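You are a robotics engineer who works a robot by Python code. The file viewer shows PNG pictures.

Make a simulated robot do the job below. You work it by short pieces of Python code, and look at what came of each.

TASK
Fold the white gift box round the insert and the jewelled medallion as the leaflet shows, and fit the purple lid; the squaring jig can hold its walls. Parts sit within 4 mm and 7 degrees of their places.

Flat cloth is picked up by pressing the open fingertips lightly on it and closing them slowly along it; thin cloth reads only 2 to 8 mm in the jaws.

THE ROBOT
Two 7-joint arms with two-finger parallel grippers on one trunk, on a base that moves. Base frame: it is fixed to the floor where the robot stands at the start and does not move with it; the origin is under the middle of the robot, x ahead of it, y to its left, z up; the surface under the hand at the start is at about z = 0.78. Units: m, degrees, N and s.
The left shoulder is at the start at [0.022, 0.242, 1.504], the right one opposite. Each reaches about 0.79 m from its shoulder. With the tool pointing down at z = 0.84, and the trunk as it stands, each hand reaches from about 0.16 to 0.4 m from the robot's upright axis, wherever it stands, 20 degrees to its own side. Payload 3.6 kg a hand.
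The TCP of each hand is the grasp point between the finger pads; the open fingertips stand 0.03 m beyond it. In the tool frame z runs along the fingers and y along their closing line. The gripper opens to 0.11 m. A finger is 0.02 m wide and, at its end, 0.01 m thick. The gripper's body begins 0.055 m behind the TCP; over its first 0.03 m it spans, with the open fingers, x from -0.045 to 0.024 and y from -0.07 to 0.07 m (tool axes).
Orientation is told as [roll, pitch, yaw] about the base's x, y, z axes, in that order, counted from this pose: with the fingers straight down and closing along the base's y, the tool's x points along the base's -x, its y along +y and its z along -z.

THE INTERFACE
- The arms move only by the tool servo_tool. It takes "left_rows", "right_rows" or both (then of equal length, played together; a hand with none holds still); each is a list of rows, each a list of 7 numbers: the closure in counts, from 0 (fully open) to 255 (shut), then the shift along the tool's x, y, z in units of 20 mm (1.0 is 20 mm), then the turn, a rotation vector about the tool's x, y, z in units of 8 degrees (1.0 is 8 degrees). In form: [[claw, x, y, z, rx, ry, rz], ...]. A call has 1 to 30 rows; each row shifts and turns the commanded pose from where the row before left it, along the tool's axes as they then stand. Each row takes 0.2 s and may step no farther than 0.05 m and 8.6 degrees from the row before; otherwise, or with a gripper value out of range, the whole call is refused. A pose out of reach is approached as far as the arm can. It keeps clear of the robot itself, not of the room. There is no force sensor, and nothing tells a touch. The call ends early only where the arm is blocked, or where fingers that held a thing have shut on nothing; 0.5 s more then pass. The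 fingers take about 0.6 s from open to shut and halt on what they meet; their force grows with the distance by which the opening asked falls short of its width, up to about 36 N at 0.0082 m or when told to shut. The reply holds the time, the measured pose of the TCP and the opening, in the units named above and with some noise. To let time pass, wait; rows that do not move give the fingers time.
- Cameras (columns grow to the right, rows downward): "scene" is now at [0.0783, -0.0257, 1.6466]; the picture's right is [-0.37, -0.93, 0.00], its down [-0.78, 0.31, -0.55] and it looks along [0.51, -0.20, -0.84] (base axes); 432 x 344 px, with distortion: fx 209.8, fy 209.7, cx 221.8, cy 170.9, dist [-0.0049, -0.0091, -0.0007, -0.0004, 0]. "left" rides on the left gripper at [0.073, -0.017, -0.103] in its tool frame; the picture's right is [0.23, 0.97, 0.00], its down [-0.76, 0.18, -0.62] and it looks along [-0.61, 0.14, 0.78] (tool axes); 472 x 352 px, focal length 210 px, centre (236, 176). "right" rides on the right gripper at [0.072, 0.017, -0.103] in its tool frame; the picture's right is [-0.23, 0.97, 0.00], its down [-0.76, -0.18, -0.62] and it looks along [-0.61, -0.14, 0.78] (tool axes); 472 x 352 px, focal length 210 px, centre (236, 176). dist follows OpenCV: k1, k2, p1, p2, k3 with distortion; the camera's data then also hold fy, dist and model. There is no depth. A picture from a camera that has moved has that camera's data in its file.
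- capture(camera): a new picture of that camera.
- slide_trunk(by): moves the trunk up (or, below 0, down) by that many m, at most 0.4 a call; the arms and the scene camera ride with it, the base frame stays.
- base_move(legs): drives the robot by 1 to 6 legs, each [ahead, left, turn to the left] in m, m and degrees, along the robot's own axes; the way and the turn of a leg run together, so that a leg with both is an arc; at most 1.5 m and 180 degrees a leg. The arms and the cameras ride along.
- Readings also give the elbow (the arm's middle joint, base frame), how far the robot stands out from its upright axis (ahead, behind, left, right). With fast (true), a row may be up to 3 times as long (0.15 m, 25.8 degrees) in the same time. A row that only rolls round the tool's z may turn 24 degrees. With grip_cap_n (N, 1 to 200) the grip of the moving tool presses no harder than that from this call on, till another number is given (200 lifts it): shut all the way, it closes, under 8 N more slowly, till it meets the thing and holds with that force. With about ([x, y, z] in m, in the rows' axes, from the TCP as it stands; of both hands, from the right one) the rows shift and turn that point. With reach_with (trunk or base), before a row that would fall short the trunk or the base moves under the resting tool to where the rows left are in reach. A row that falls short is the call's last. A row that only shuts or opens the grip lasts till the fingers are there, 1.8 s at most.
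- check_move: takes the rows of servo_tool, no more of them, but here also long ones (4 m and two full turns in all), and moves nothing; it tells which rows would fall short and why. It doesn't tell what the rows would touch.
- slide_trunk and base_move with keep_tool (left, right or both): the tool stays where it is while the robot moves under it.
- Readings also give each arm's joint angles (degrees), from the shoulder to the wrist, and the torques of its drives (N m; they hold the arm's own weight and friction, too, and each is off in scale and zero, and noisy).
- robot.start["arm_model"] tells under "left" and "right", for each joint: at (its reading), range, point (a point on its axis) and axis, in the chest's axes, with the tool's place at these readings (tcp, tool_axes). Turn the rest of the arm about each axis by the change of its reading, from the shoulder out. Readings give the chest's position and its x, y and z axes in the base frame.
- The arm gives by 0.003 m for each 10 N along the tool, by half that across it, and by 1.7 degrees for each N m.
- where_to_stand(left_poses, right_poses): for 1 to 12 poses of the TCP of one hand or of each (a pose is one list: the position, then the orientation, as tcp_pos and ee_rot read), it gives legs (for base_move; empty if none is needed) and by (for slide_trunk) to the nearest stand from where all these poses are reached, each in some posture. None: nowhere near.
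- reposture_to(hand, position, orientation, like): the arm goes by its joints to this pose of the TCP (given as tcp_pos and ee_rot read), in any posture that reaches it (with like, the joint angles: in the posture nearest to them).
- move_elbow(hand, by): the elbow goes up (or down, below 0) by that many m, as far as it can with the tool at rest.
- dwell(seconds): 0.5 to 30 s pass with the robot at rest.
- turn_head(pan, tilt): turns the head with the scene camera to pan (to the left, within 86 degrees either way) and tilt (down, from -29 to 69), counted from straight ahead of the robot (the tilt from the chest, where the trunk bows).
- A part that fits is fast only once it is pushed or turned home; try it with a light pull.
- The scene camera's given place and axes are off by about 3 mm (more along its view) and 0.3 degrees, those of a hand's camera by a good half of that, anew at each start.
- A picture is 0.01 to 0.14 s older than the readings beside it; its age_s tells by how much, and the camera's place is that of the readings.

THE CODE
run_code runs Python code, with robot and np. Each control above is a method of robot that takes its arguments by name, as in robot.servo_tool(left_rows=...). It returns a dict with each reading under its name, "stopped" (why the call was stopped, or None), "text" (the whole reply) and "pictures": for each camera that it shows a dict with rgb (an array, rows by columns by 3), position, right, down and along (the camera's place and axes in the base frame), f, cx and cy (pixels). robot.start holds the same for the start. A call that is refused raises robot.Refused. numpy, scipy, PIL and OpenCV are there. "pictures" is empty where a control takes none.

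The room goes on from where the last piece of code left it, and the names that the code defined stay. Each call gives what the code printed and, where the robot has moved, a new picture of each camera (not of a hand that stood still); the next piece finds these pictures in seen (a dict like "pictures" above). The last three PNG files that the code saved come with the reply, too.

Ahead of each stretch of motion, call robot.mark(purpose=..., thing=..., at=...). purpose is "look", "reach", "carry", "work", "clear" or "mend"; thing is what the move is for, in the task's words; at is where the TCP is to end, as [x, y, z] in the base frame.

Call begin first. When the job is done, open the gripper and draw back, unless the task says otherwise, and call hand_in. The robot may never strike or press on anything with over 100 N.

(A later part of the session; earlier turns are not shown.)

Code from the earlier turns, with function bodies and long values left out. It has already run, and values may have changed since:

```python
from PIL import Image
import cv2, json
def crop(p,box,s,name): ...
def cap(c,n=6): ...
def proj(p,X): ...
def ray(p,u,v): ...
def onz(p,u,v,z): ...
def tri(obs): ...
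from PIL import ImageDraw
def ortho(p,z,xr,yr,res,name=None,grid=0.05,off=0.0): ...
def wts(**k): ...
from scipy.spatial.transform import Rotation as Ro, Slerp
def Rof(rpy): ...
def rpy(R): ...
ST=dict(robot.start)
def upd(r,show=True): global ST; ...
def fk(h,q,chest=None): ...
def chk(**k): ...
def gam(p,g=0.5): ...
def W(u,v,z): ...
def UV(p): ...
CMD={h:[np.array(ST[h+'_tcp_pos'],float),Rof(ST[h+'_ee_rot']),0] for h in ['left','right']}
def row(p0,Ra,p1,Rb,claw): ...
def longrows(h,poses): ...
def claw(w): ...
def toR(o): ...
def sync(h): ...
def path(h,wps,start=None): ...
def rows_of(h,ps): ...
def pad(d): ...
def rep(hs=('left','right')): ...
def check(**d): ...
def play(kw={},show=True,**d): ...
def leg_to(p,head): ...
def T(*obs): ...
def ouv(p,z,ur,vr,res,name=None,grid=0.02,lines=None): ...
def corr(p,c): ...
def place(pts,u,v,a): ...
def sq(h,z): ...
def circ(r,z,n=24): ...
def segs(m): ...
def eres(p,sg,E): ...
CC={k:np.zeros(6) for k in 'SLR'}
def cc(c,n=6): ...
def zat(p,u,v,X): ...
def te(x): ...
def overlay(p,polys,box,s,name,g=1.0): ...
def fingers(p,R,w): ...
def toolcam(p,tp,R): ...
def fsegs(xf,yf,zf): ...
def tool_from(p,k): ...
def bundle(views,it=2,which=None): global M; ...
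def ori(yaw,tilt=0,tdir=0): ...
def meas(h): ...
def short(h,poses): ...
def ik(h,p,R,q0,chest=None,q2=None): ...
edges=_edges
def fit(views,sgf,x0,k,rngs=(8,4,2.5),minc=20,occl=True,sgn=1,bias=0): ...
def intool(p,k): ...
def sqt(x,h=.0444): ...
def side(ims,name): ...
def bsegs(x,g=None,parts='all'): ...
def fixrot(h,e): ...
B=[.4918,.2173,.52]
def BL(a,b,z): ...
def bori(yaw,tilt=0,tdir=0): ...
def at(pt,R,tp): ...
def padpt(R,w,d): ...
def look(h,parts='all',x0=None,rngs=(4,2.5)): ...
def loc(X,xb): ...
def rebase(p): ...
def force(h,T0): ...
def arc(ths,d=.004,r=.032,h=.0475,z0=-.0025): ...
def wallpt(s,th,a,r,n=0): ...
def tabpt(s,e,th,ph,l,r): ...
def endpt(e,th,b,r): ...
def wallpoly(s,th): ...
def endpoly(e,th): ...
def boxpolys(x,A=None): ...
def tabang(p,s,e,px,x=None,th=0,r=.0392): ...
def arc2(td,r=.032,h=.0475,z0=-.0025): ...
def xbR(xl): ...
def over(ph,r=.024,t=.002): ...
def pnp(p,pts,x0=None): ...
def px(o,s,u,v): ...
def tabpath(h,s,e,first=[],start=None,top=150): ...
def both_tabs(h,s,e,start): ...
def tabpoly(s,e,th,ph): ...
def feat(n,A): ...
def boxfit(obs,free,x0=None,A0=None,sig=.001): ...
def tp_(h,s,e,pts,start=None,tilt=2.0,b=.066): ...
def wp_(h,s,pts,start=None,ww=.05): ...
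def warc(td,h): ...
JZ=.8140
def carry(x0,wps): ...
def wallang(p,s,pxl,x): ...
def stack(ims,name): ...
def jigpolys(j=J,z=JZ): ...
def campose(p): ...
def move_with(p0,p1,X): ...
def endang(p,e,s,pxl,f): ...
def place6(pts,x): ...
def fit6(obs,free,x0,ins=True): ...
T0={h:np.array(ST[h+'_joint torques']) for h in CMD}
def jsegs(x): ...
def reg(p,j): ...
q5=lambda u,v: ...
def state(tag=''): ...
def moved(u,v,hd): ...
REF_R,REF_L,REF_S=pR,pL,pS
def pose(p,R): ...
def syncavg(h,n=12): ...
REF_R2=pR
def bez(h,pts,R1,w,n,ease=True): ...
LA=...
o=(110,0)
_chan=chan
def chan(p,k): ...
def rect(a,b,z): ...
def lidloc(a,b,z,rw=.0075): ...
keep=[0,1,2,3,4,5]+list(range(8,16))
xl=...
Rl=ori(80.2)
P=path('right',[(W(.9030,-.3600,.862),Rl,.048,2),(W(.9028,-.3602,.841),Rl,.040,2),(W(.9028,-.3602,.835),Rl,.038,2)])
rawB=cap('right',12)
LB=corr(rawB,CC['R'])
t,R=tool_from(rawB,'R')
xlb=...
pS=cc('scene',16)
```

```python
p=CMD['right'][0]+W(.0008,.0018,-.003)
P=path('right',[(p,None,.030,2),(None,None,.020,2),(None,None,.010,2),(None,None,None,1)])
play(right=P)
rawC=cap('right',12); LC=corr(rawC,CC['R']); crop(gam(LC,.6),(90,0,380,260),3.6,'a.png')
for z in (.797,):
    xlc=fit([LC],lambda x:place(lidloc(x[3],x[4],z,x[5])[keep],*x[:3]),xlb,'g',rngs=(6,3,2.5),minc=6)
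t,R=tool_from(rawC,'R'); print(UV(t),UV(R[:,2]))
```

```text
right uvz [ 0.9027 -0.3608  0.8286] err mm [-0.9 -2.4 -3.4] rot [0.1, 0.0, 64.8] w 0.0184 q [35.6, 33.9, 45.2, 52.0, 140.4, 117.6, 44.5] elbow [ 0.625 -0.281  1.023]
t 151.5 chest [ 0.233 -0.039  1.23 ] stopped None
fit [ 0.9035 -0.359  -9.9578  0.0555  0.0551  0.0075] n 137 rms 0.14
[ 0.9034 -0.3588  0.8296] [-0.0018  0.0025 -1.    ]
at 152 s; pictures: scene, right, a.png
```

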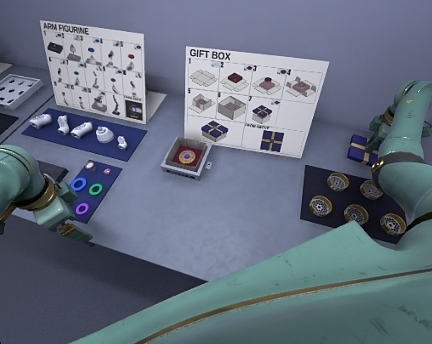

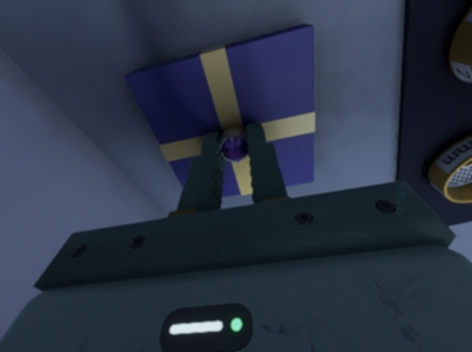

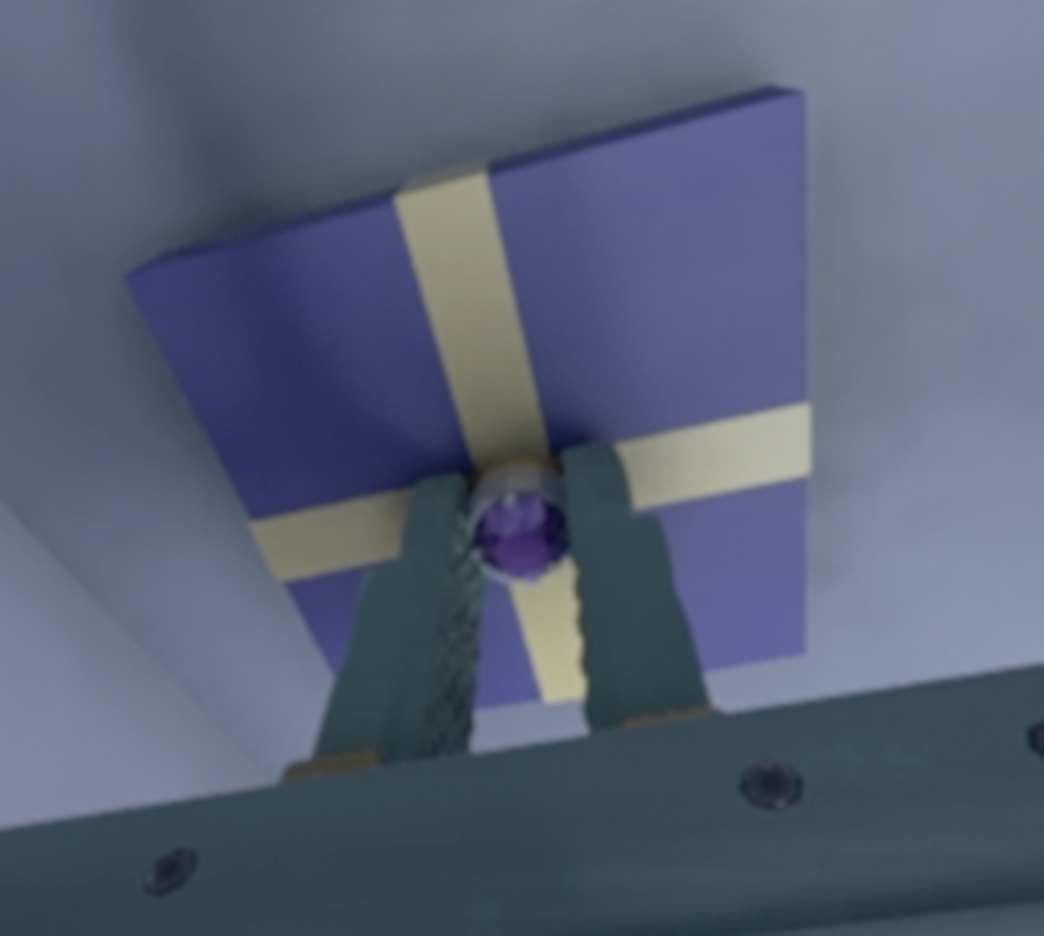

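```python
def jfull(x,idx): return place(sq(.0662,x[3]),*x[:3])[idx]
j1=fit([REF_R],jsegs,[*B,JZ],'b',rngs=(4,2.5))
j2=fit([REF_R2],lambda x:np.array([[a,b] for a,b in place([[(.0662,-.005,x[3]),(.0662,.0662,x[3])],[(.0662,.0662,x[3]),(-.0662,.0662,x[3])],[(-.0662,.0662,x[3]),(-.0662,-.05,x[3])]],*x[:3])]),[*B,JZ],'b',rngs=(4,2.5),minc=10)
def lmap(p,j,dz,h=.07,res=.00014,g=.6):
    a=np.arange(h,-h,-res); aa,bb=np.meshgrid(a,a,indexing='ij'); X=place(np.stack([aa,bb,np.full_like(aa,j[3]+dz)],-1),*j[:3])
    uv=(proj(p,X)-.5).astype(np.float32); I=Image.fromarray(cv2.remap(gam(p,g)['rgb'],uv[...,0],uv[...,1],cv2.INTER_CUBIC)); D=ImageDraw.Draw(I,'RGBA')
    for x,col in [(.05,(0,255,0,150)),(.053,(255,0,0,150))]:
        D.rectangle([(h-x)/res,(h-x)/res,(h+x)/res,(h+x)/res],outline=col)
    return I
lmap(REF_R,j1,.0175).save('a.png'); lmap(REF_R2,j2,.0175).save('b.png')
```

```text
fit [0.6867 0.2286 0.6037 0.816 ] n 29 rms 0.13
fit [0.6866 0.2296 0.5118 0.8151] n 38 rms 0.12
at 152 s; pictures: a.png, b.png
```

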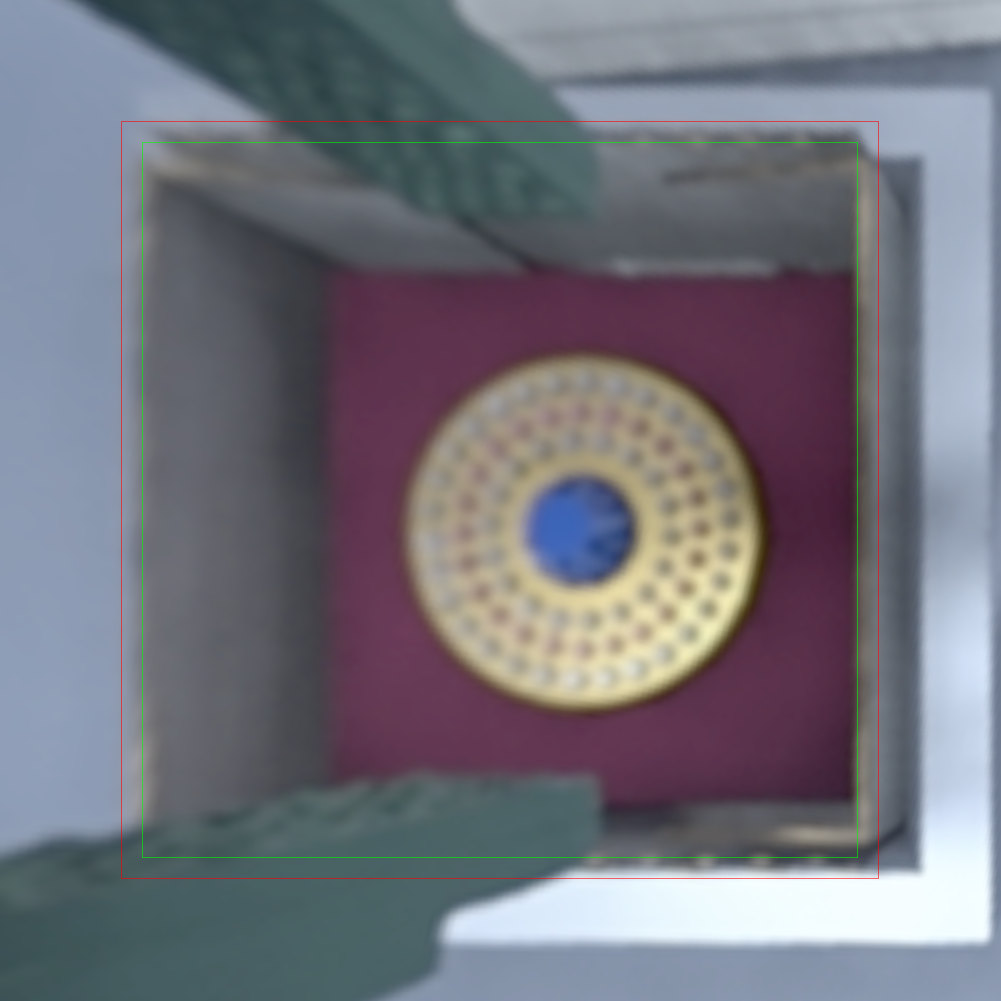

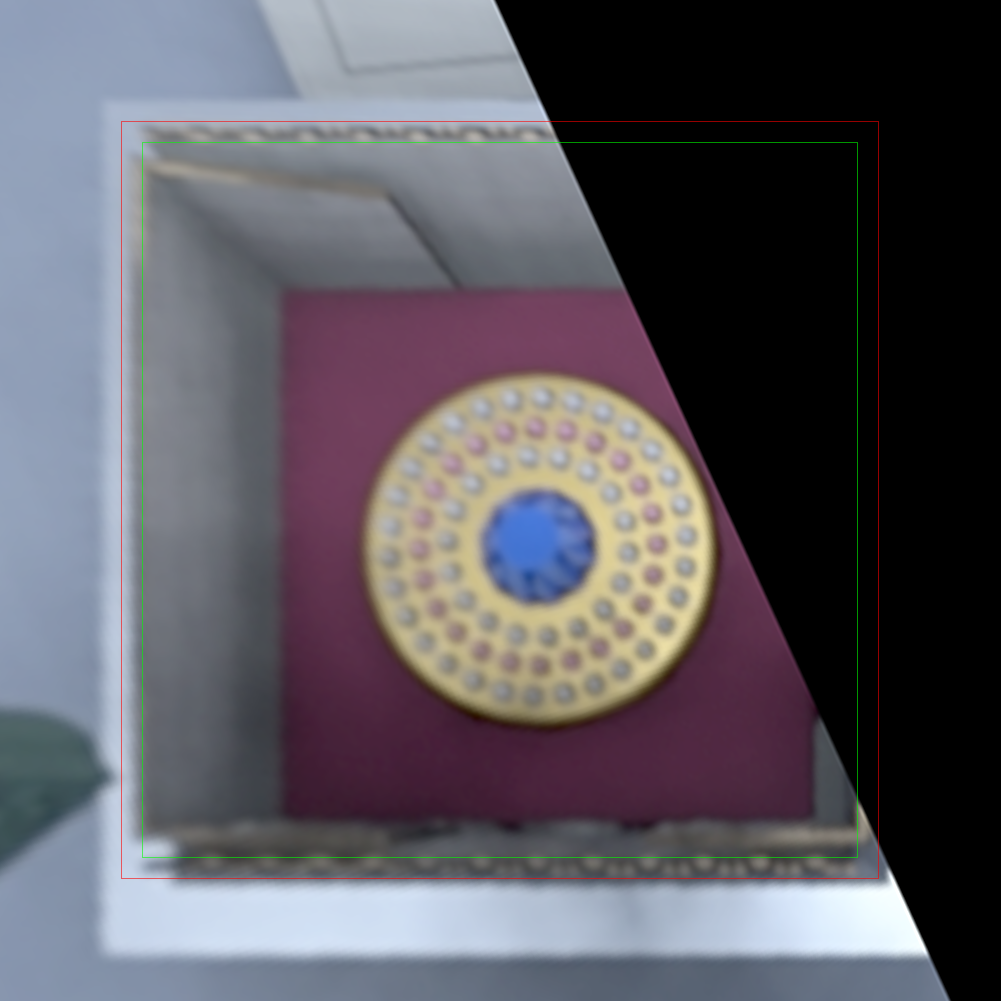

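```python
c0=list(CMD['right'])
P=path('right',[(c0[0]+W(0,0,.006),None,None,1),(c0[0]+W(0,0,.022),None,None,1),(c0[0]+W(-.003,0,.046),None,None,1)])
CMD['right']=list(P[-1])
Rj=ori(90.65)
P2=bez('right',[W(.89,-.355,.94),W(.70,-.30,.93),W(.66,-.05,.92),W(.686,.2280,.925),W(.6862,.2285,.905)],Rj,None,21,ease=False)
CMD['right']=c0
P+=P2; P=P[:-1]+path('right',[(P[-1][0],Rj,None,2),(W(.6862,.2285,.896),None,None,2)],start=P[-2])
print(np.array([UV(p[0]) for p in P]).round(3))
if check(right=P):
    robot.mark(purpose='carry',thing='purple lid',at=[float(x) for x in W(.6862,.2288,.866)])
    play(right=P)
    rawD=cap('right',12); LD=corr(rawD,CC['R']); crop(gam(LD,.6),(90,0,380,260),3.6,'a.png')
```

```text
[[ 0.904 -0.358  0.838]
 [ 0.904 -0.358  0.854]
 [ 0.901 -0.358  0.878]
 [ 0.882 -0.351  0.902]
 [ 0.855 -0.336  0.913]
 [ 0.83  -0.316  0.919]
 [ 0.807 -0.293  0.922]
 [ 0.787 -0.268  0.924]
 [ 0.769 -0.241  0.925]
 [ 0.753 -0.213  0.926]
 [ 0.739 -0.184  0.926]
 [ 0.728 -0.153  0.925]
 [ 0.718 -0.123  0.925]
 [ 0.709 -0.091  0.925]
 [ 0.702 -0.06   0.924]
 [ 0.696 -0.028  0.923]
 [ 0.691  0.004  0.922]
 [ 0.688  0.037  0.922]
 [ 0.685  0.069  0.921]
 [ 0.684  0.101  0.919]
 [ 0.683  0.134  0.918]
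 [ 0.683  0.166  0.916]
 [ 0.684  0.198  0.914]
 [ 0.685  0.213  0.909]
 [ 0.686  0.228  0.905]
 [ 0.686  0.228  0.901]
 [ 0.686  0.228  0.896]]
right uvz [0.687  0.2273 0.8949] err mm [ 0.8 -1.2 -1.1] rot [-0.2, 0.1, 75.1] w 0.0184 q [52.2, -8.9, -21.2, 60.4, 139.4, 134.5, 101.6] elbow [ 0.549 -0.023  1.033]
t 157.2 chest [ 0.233 -0.038  1.23 ] stopped None
at 157 s; pictures: scene, right, a.png
```

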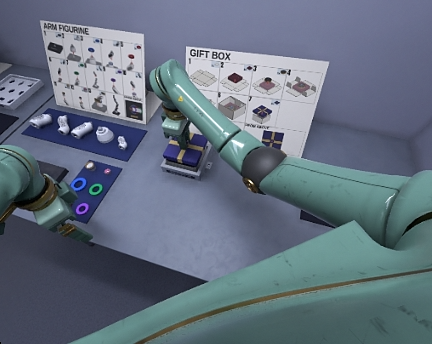

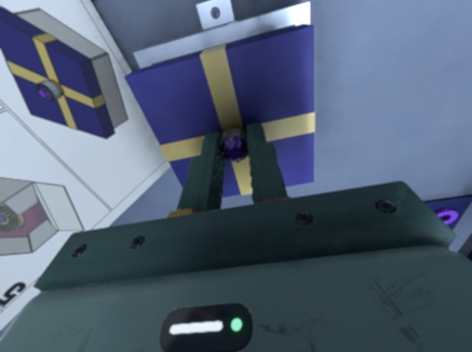

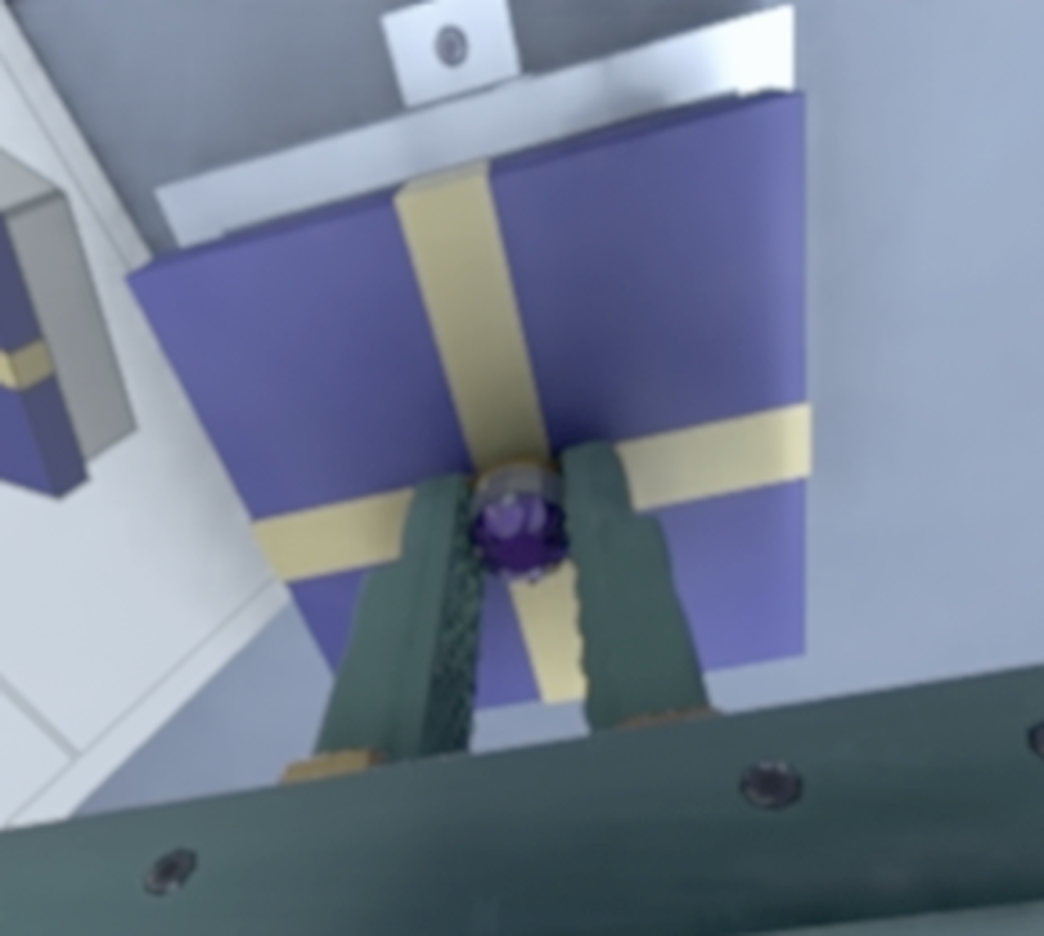

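```python
from scipy.optimize import least_squares
def fit2(p,parts,x0,rngs=(5,3,2.5),pr=None,quiet=False):
    "parts: list of (segfn, channel, minc, occl)"
    x=np.array(x0,float)
    for rg in rngs:
        ob=[(f,edges(p,f(x),chan(p,k),rng=rg,minc=m,occl=oc,sp=1.5)) for f,k,m,oc in parts]; ob=[o for o in ob if len(o[1])]
        s=least_squares(lambda x:np.concatenate([eres(p,f(x),E) for f,E in ob]+([pr(x)] if pr else [])),x,loss='soft_l1',f_scale=.3,x_scale='jac'); x=s.x
    if not quiet: print('fit',x,'n',len(s.fun),'rms',np.sqrt((s.fun**2).mean()).round(2))
    return x
LL=lidloc(.0555,.0551,0,.0075)
def lidw(x,idx):
    Rt=Ro.from_euler('xy',x[4:6],degrees=True).as_matrix(); return place(LL[idx]@Rt.T+[0,0,x[3]],*x[:3])
def jbar(x):
    h=.0662; z=x[3]
    return place([[(-h,-h,z),(-.018,-h,z)],[(.018,-h,z),(h,-h,z)],[(h,-.0645,z),(h,-.0555,z)],[(-h,-.0555,z),(-h,-.0645,z)]],*x[:3])
def rel(name='a.png',n=12):
    raw=cap('right',n); p=corr(raw,CC['R']); t,R=tool_from(raw,'R'); tu=UV(t)
    xl=fit2(p,[(lambda x:lidw(x,keep),'g',6,True)],[tu[0],tu[1],.4,tu[2]-.0326,0,0],pr=lambda x:x[4:6]*.5)
    xj=fit2(p,[(jbar,'b',10,False)],[.6865,.229,.55,.815])
    print('tcp',tu.round(4),'z axis',np.degrees(UV(R[:,2])[:2]).round(2),'| lid-jig mm',(1000*(xl[[0,1,3]]-xj[[0,1,3]])).round(2),'ang',(xl[2]-xj[2]).round(2),'tilt',xl[4:6].round(2),'lid below tcp',round(1000*(tu[2]-xl[3]),1))
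    overlay(p,[list(s) for s in lidw(xl,list(range(16)))]+[list(s) for s in place(sq(.0662,xj[3]),*xj[:3])],(100,0,345,205),4.3,name,.7)
    return p,xl,xj
print(fit2(LC,[(lambda x:lidw(x,keep),'g',6,True)],[*xlc[:3],.797,0,0],pr=lambda x:x[4:6]*.5))
print(fit2(REF_R,[(jbar,'b',10,False)],[.6865,.229,.55,.815]))
pD,xlD,xjD=rel()
pS=cc('scene',16); crop(gam(pS,.7),(152,120,222,190),14,'b.png')
```

```text
fit [ 0.9035 -0.359  -9.9364  0.797  -0.1134  0.1735] n 143 rms 0.12
[ 0.9035 -0.359  -9.9364  0.797  -0.1134  0.1735]
fit [0.6866 0.2286 0.5955 0.8159] n 45 rms 0.06
[0.6866 0.2286 0.5955 0.8159]
fit [ 0.6869  0.2269  0.4096  0.8621 -0.1996 -0.126 ] n 144 rms 0.11
fit [0.6864 0.2288 0.5727 0.8142] n 44 rms 0.07
tcp [0.6866 0.227  0.895 ] z axis [ 0.19 -0.13] | lid-jig mm [ 0.51 -1.94 47.93] ang -0.16 tilt [-0.2  -0.13] lid below tcp 32.9
at 157 s; pictures: a.png, b.png
```

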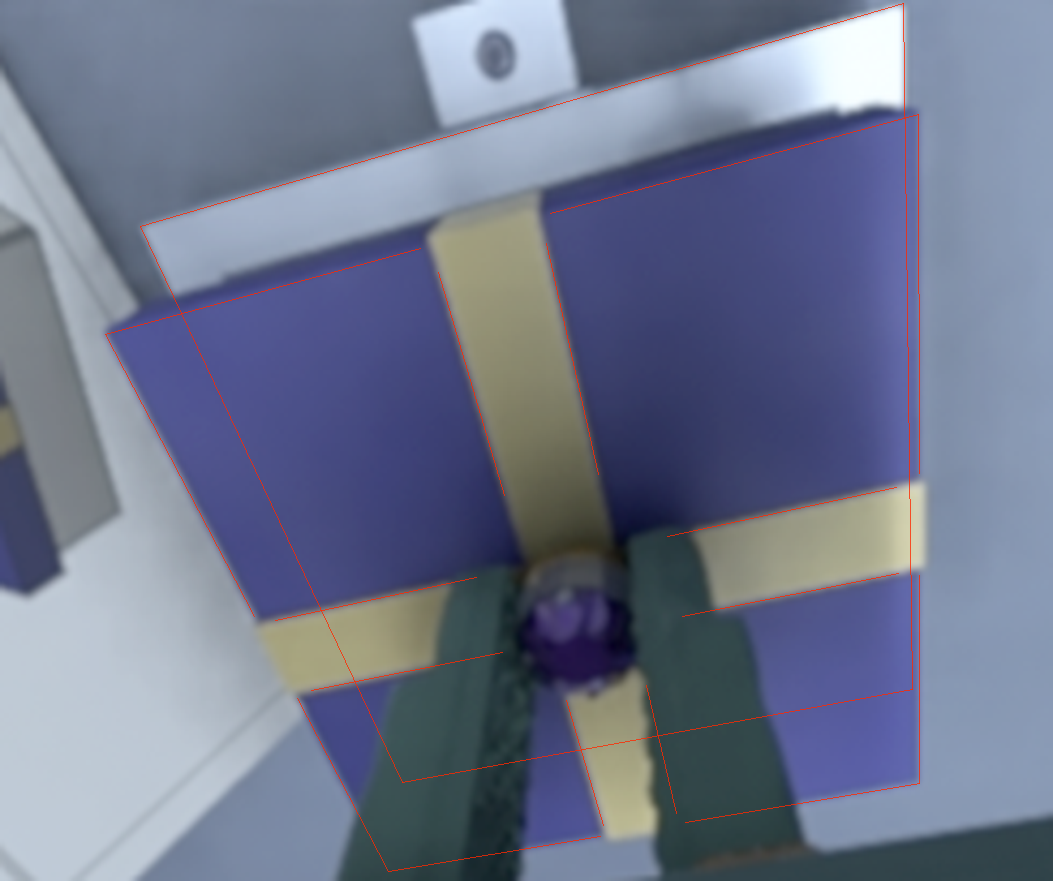

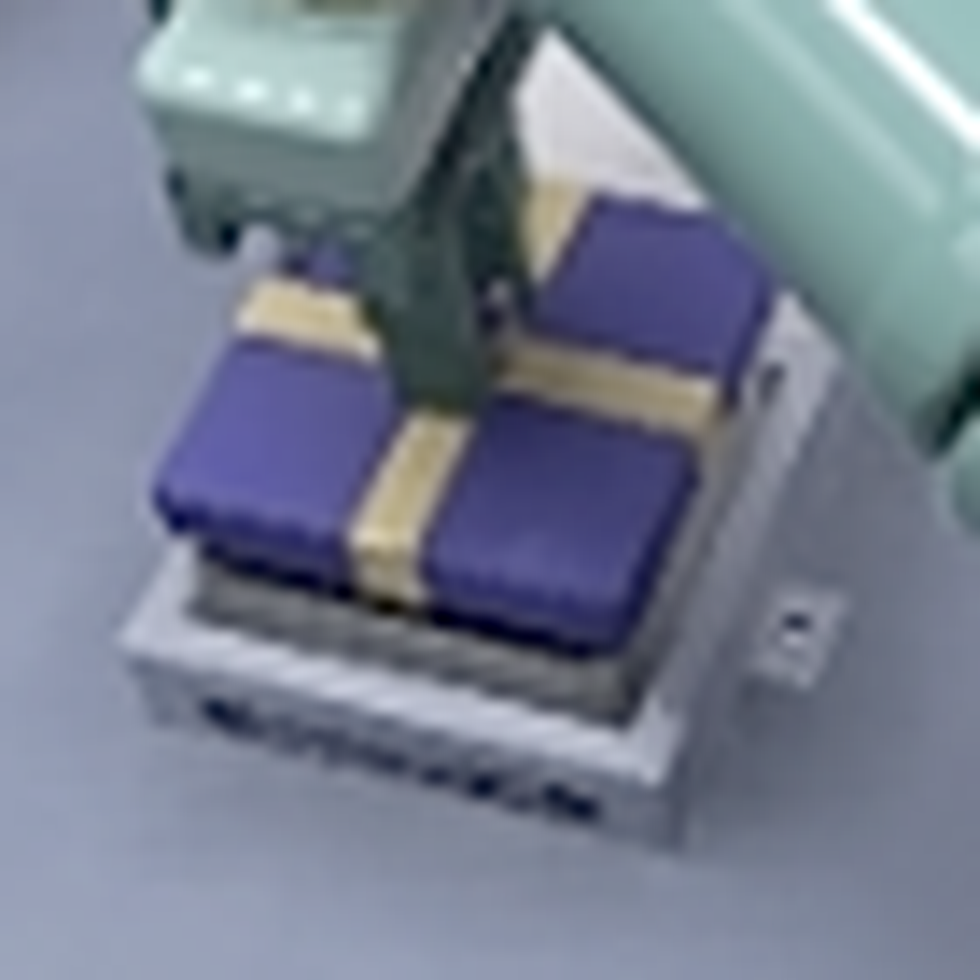

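```python
P=path('right',[(CMD['right'][0]+W(-.0005,.0020,-.0095),ori(90.82),None,3)])
play(right=P)
pE,xlE,xjE=rel()
T0['right']=np.array(ST['right_joint torques']); print(T0['right'])
pS=cc('scene',16); crop(gam(pS,.7),(152,120,222,190),14,'b.png')
```

```text
right uvz [0.6863 0.2297 0.8836] err mm [ 0.6 -0.8 -2.9] rot [0.0, -0.1, 75.4] w 0.0184 q [52.1, -9.3, -21.0, 58.3, 141.5, 130.8, 103.6] elbow [ 0.549 -0.018  1.033]
t 158.3 chest [ 0.233 -0.039  1.23 ] stopped None
fit [ 0.6875  0.2307  0.5886  0.8529  0.1034 -0.0244] n 142 rms 0.14
fit [0.6874 0.2302 0.463  0.815 ] n 41 rms 0.05
tcp [0.6872 0.2306 0.8857] z axis [0.03 0.25] | lid-jig mm [ 0.1   0.58 37.9 ] ang 0.13 tilt [ 0.1  -0.02] lid below tcp 32.8
[15.12 -3.05  0.48  5.89 -0.02 -0.28  0.23]
at 158 s; pictures: scene, right, a.png, b.png
```

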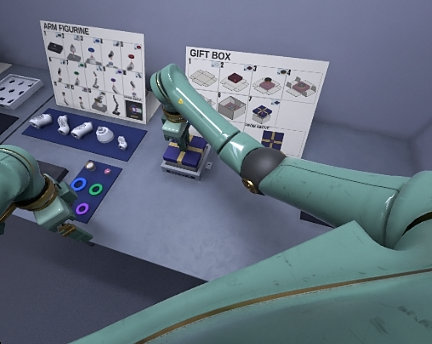

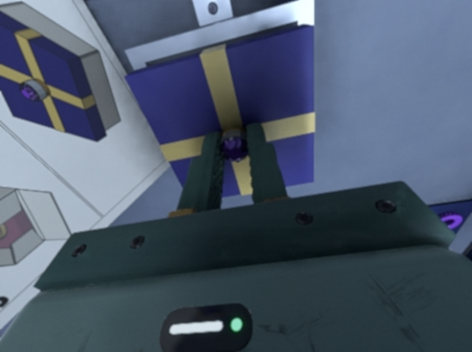

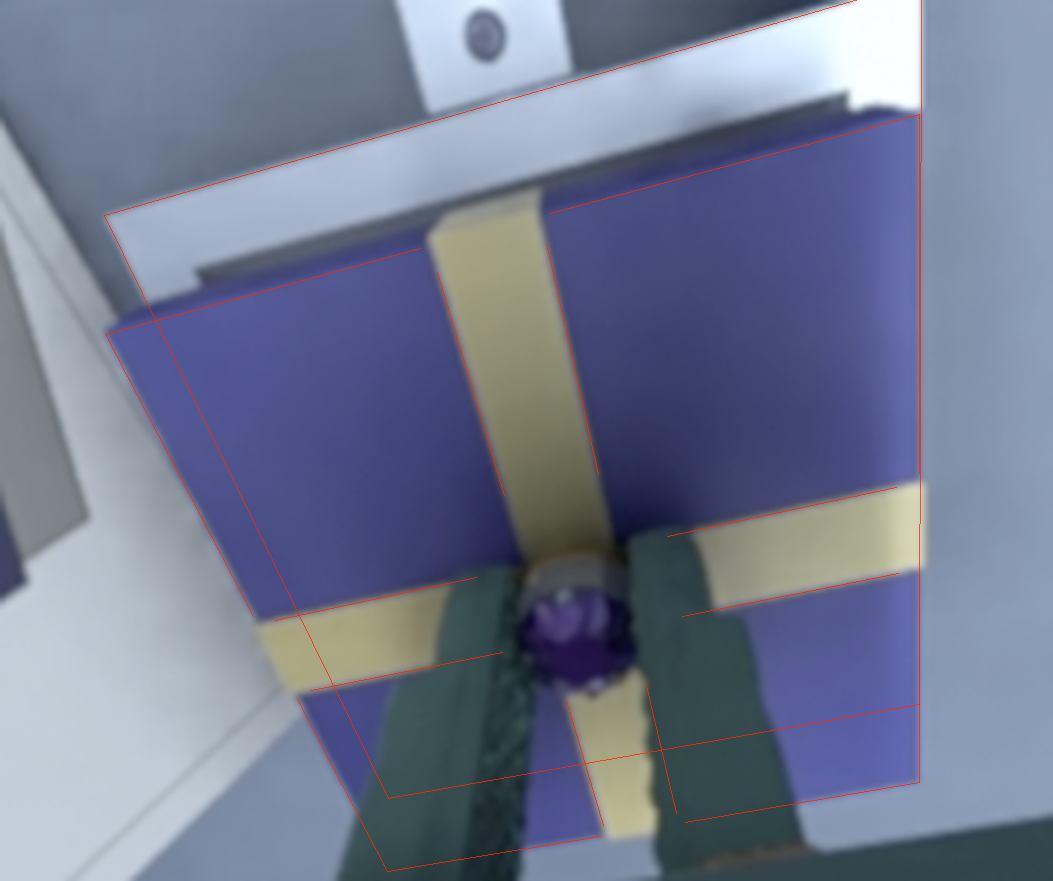

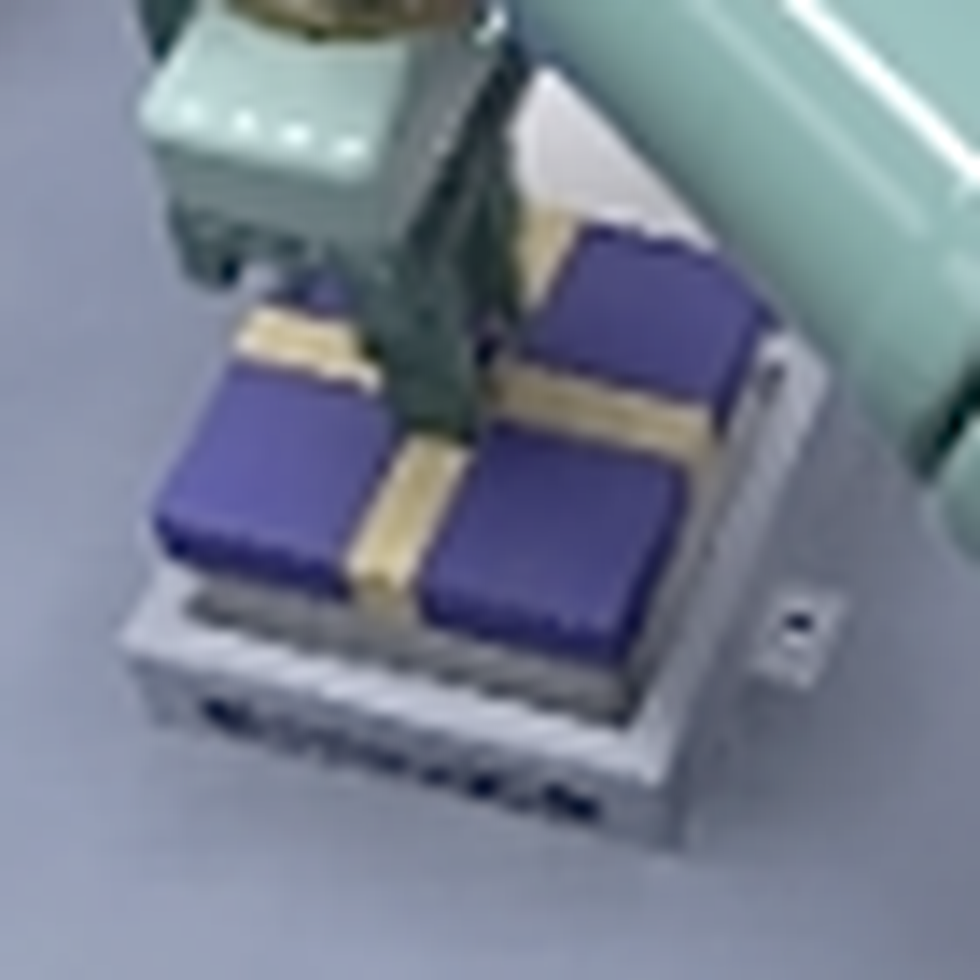

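```python
def jbar2(x,hi=None):
    h=.0662; z=x[3]; a,b=hi if hi is not None else HI
    return place([[(-h,-h,z),(-.018,-h,z)],[(.018,-h,z),(h,-h,z)],[(h,-.0645,z),(h,-.0555,z)],[(-h,-.0555,z),(-h,-.0645,z)],
      [(.05,-b,z),(0,-b,z)],[(0,-b,z),(-.05,-b,z)],[(-h,-.01,z),(-h,-.05,z)]],*x[:3])
x=fit2(pE,[(lambda x:jbar2(x,(0,x[4]))[:6],'b',10,False)],[*xjE,.055],rngs=(2.5,2)); HI=(0,x[4])
jbar=jbar2
robot.mark(purpose='work',thing='purple lid',at=[float(x) for x in W(.6862,.2290,.866)])
P=path('right',[(CMD['right'][0]+W(0,-.0003,-.010),None,None,5)])
play(right=P)
print('F',force('right',T0),ST['right_joint torques'])
pF,xlF,xjF=rel()
pS=cc('scene',16); crop(gam(pS,.7),(152,120,222,190),14,'b.png')
```

```text
fit [0.6874 0.2302 0.4363 0.815  0.0556] n 70 rms 0.07
right uvz [0.6864 0.2289 0.8745] err mm [ 0.7 -1.3 -2. ] rot [0.1, -0.1, 75.3] w 0.0184 q [51.3, -9.8, -19.9, 57.5, 141.5, 128.6, 104.3] elbow [ 0.541 -0.021  1.03 ]
t 159.5 chest [ 0.233 -0.038  1.23 ] stopped None
F [-0.2  0.8  0.8] [14.56, -2.8, -0.04, 5.58, -0.15, -0.27, 0.16]
fit [ 0.686   0.2283  0.4391  0.8437  0.2599 -0.0712] n 142 rms 0.14
fit [0.6858 0.2285 0.4599 0.8157] n 87 rms 0.16
tcp [0.6856 0.228  0.8768] z axis [-0.05  0.18] | lid-jig mm [ 0.17 -0.26 27.96] ang -0.02 tilt [ 0.26 -0.07] lid below tcp 33.1
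at 160 s; pictures: scene, right, a.png, b.png
```

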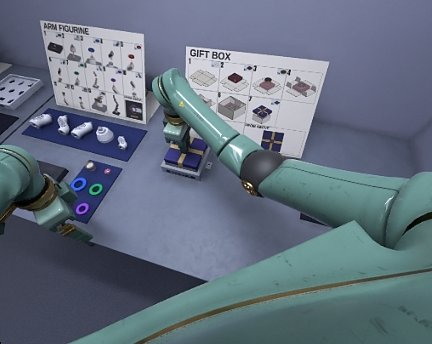

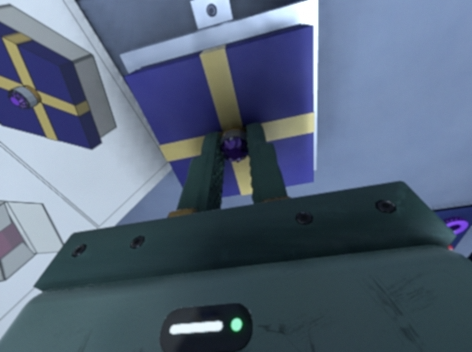

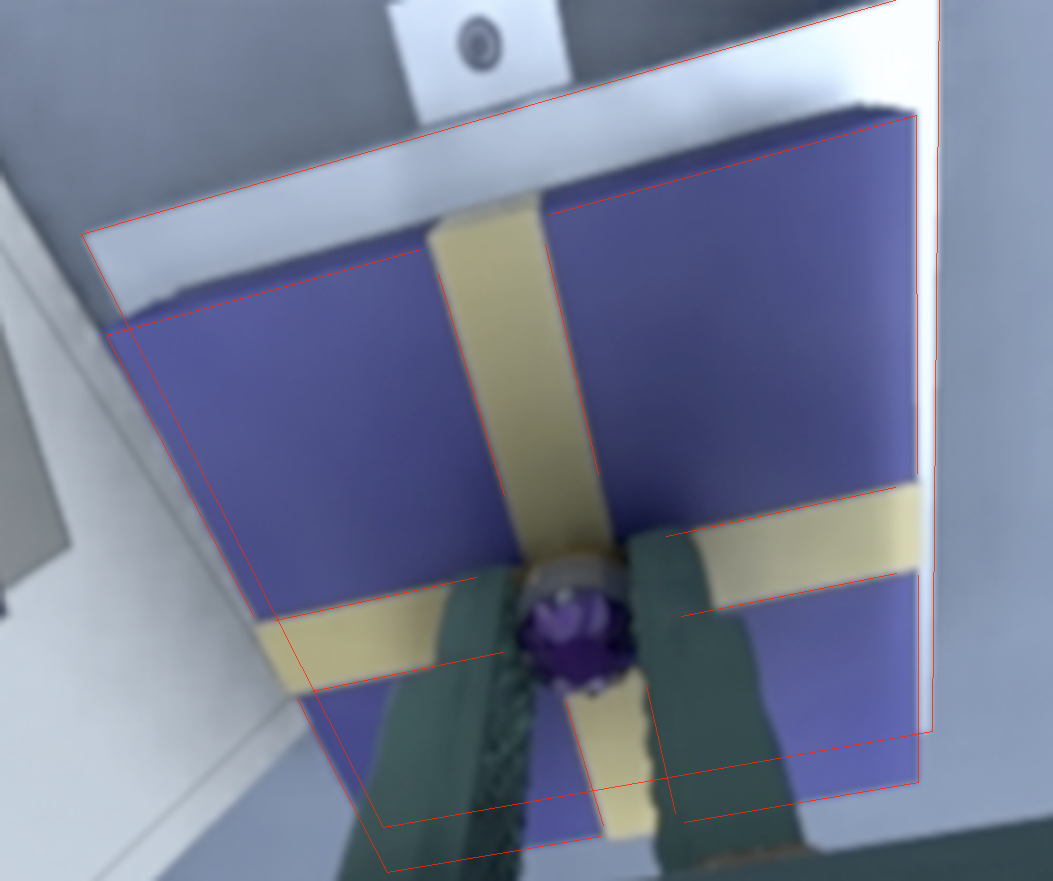

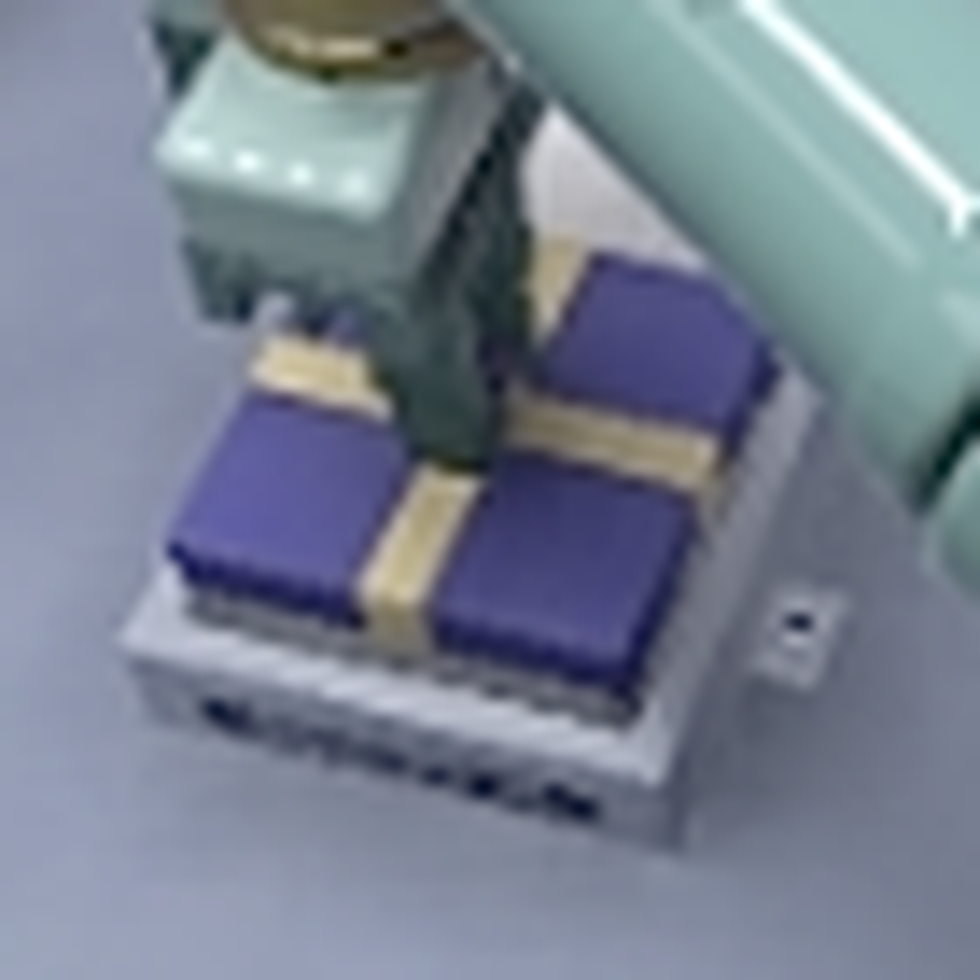

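```python
P=path('right',[(CMD['right'][0]+W(0,0,-.008),None,None,4),(CMD['right'][0]+W(0,0,-.0125),None,None,3)])
play(right=P)
print('F',force('right',T0),ST['right_joint torques'])
def jbar(x):
    h=.0662; z=x[3]
    return place([[(-h,-h,z),(-.018,-h,z)],[(.018,-h,z),(h,-h,z)],[(h,-.0645,z),(h,-.0555,z)],[(-h,-.0555,z),(-h,-.0645,z)],[(-h,-.01,z),(-h,-.05,z)],[(-h,.05,z),(-h,.01,z)]],*x[:3])
pG,xlG,xjG=rel()
pS=cc('scene',16); crop(gam(pS,.7),(152,120,222,190),14,'b.png')
```

```text
right uvz [0.6865 0.2275 0.8627] err mm [ 0.8 -2.7 -1.3] rot [0.1, 0.0, 75.3] w 0.0184 q [50.8, -10.6, -18.5, 55.7, 141.6, 125.6, 105.1] elbow [ 0.542 -0.022  1.026]
t 161.3 chest [ 0.233 -0.039  1.23 ] stopped None
F [ 1.3 -0.6  5. ] [12.44, -3.23, -0.16, 4.48, 0.25, -0.1, 0.17]
fit [0.6869 0.2287 0.5362 0.8327 0.3448 0.191 ] n 142 rms 0.11
fit [0.6869 0.2292 0.54   0.8155] n 74 rms 0.1
tcp [0.6866 0.2284 0.866 ] z axis [-0.09  0.23] | lid-jig mm [-0.07 -0.48 17.2 ] ang -0.0 tilt [0.34 0.19] lid below tcp 33.3
at 161 s; pictures: scene, right, a.png, b.png
```

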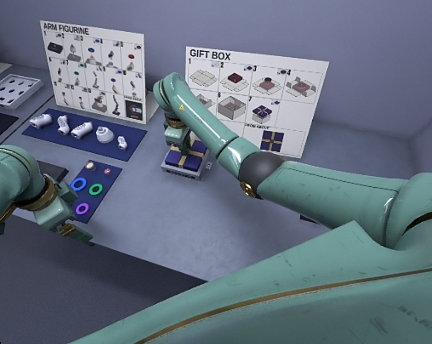

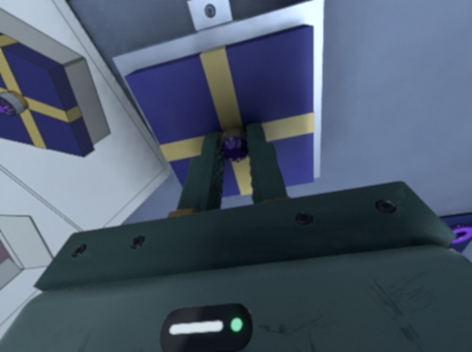

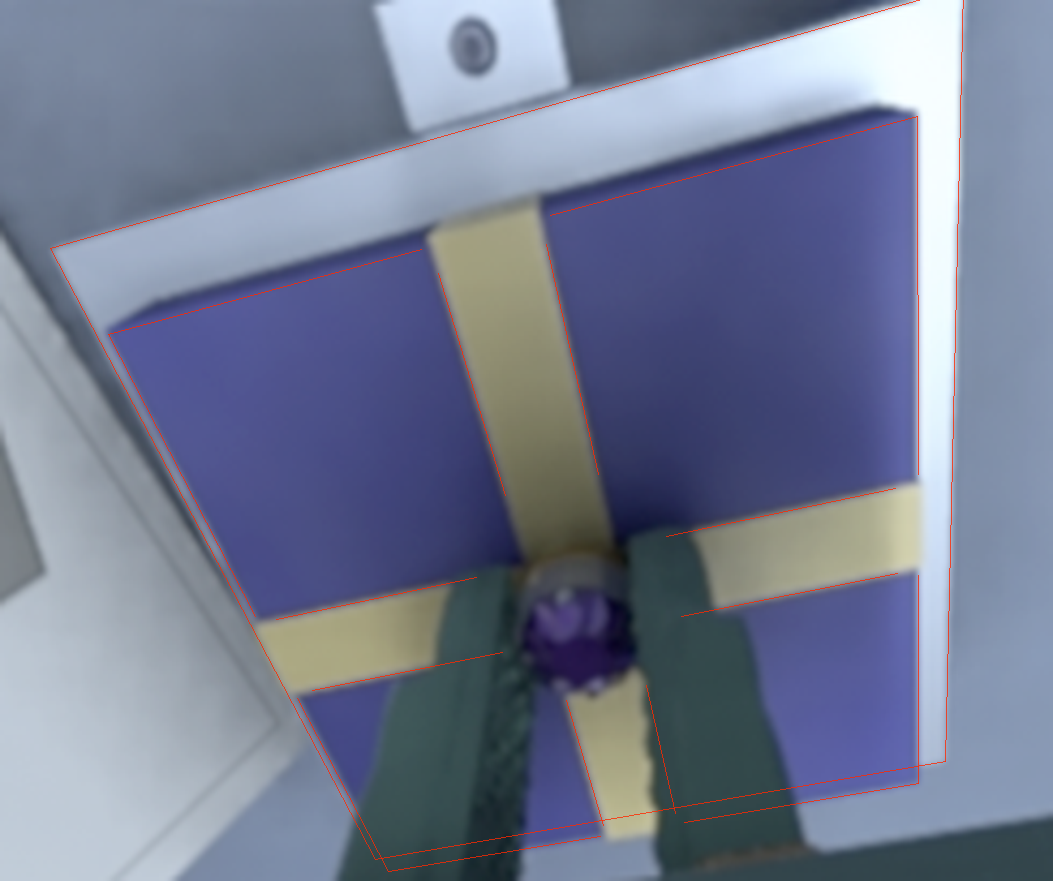

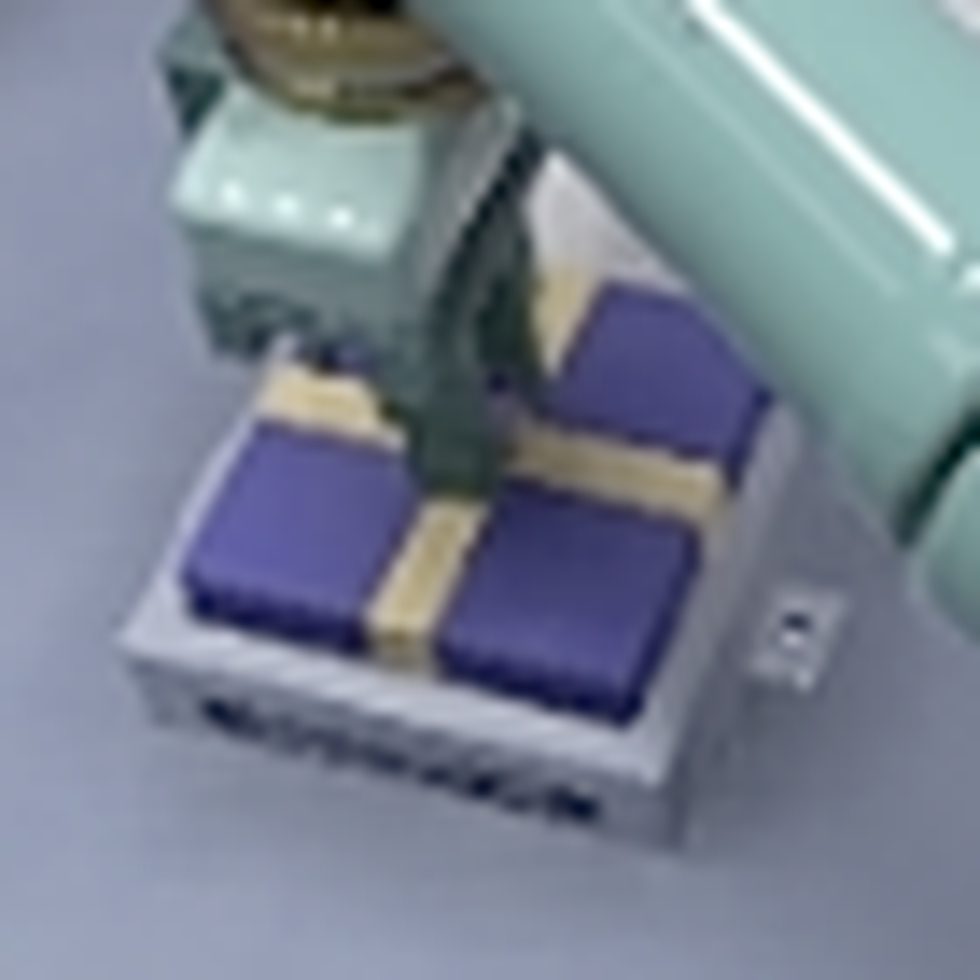

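```python
P=path('right',[(CMD['right'][0]+W(0,0.0002,-.005),None,None,3),(None,None,None,1)])
play(right=P)
print('F',force('right',T0),ST['right_joint torques'])
pH,xlH,xjH=rel()
pS=cc('scene',16); crop(gam(pS,.7),(152,120,222,190),14,'b.png')
```

```text
right uvz [0.6865 0.2278 0.8626] err mm [ 0.8 -2.6  3.6] rot [0.0, -0.1, 75.3] w 0.0184 q [51.0, -10.8, -18.1, 54.9, 141.6, 124.9, 105.3] elbow [ 0.54  -0.017  1.033]
t 162.2 chest [ 0.231 -0.039  1.23 ] stopped None
F [-0.9 -4.  14.3] [8.32, -2.03, -0.83, 2.87, 0.23, -0.61, 0.1]
fit [0.6869 0.2289 0.515  0.8325 0.3245 0.1846] n 141 rms 0.1
fit [0.6869 0.2291 0.5153 0.8156] n 75 rms 0.1
tcp [0.6866 0.2285 0.8658] z axis [-0.02  0.27] | lid-jig mm [ 0.01 -0.23 16.92] ang -0.0 tilt [0.32 0.18] lid below tcp 33.3
at 162 s; pictures: scene, a.png, b.png
```

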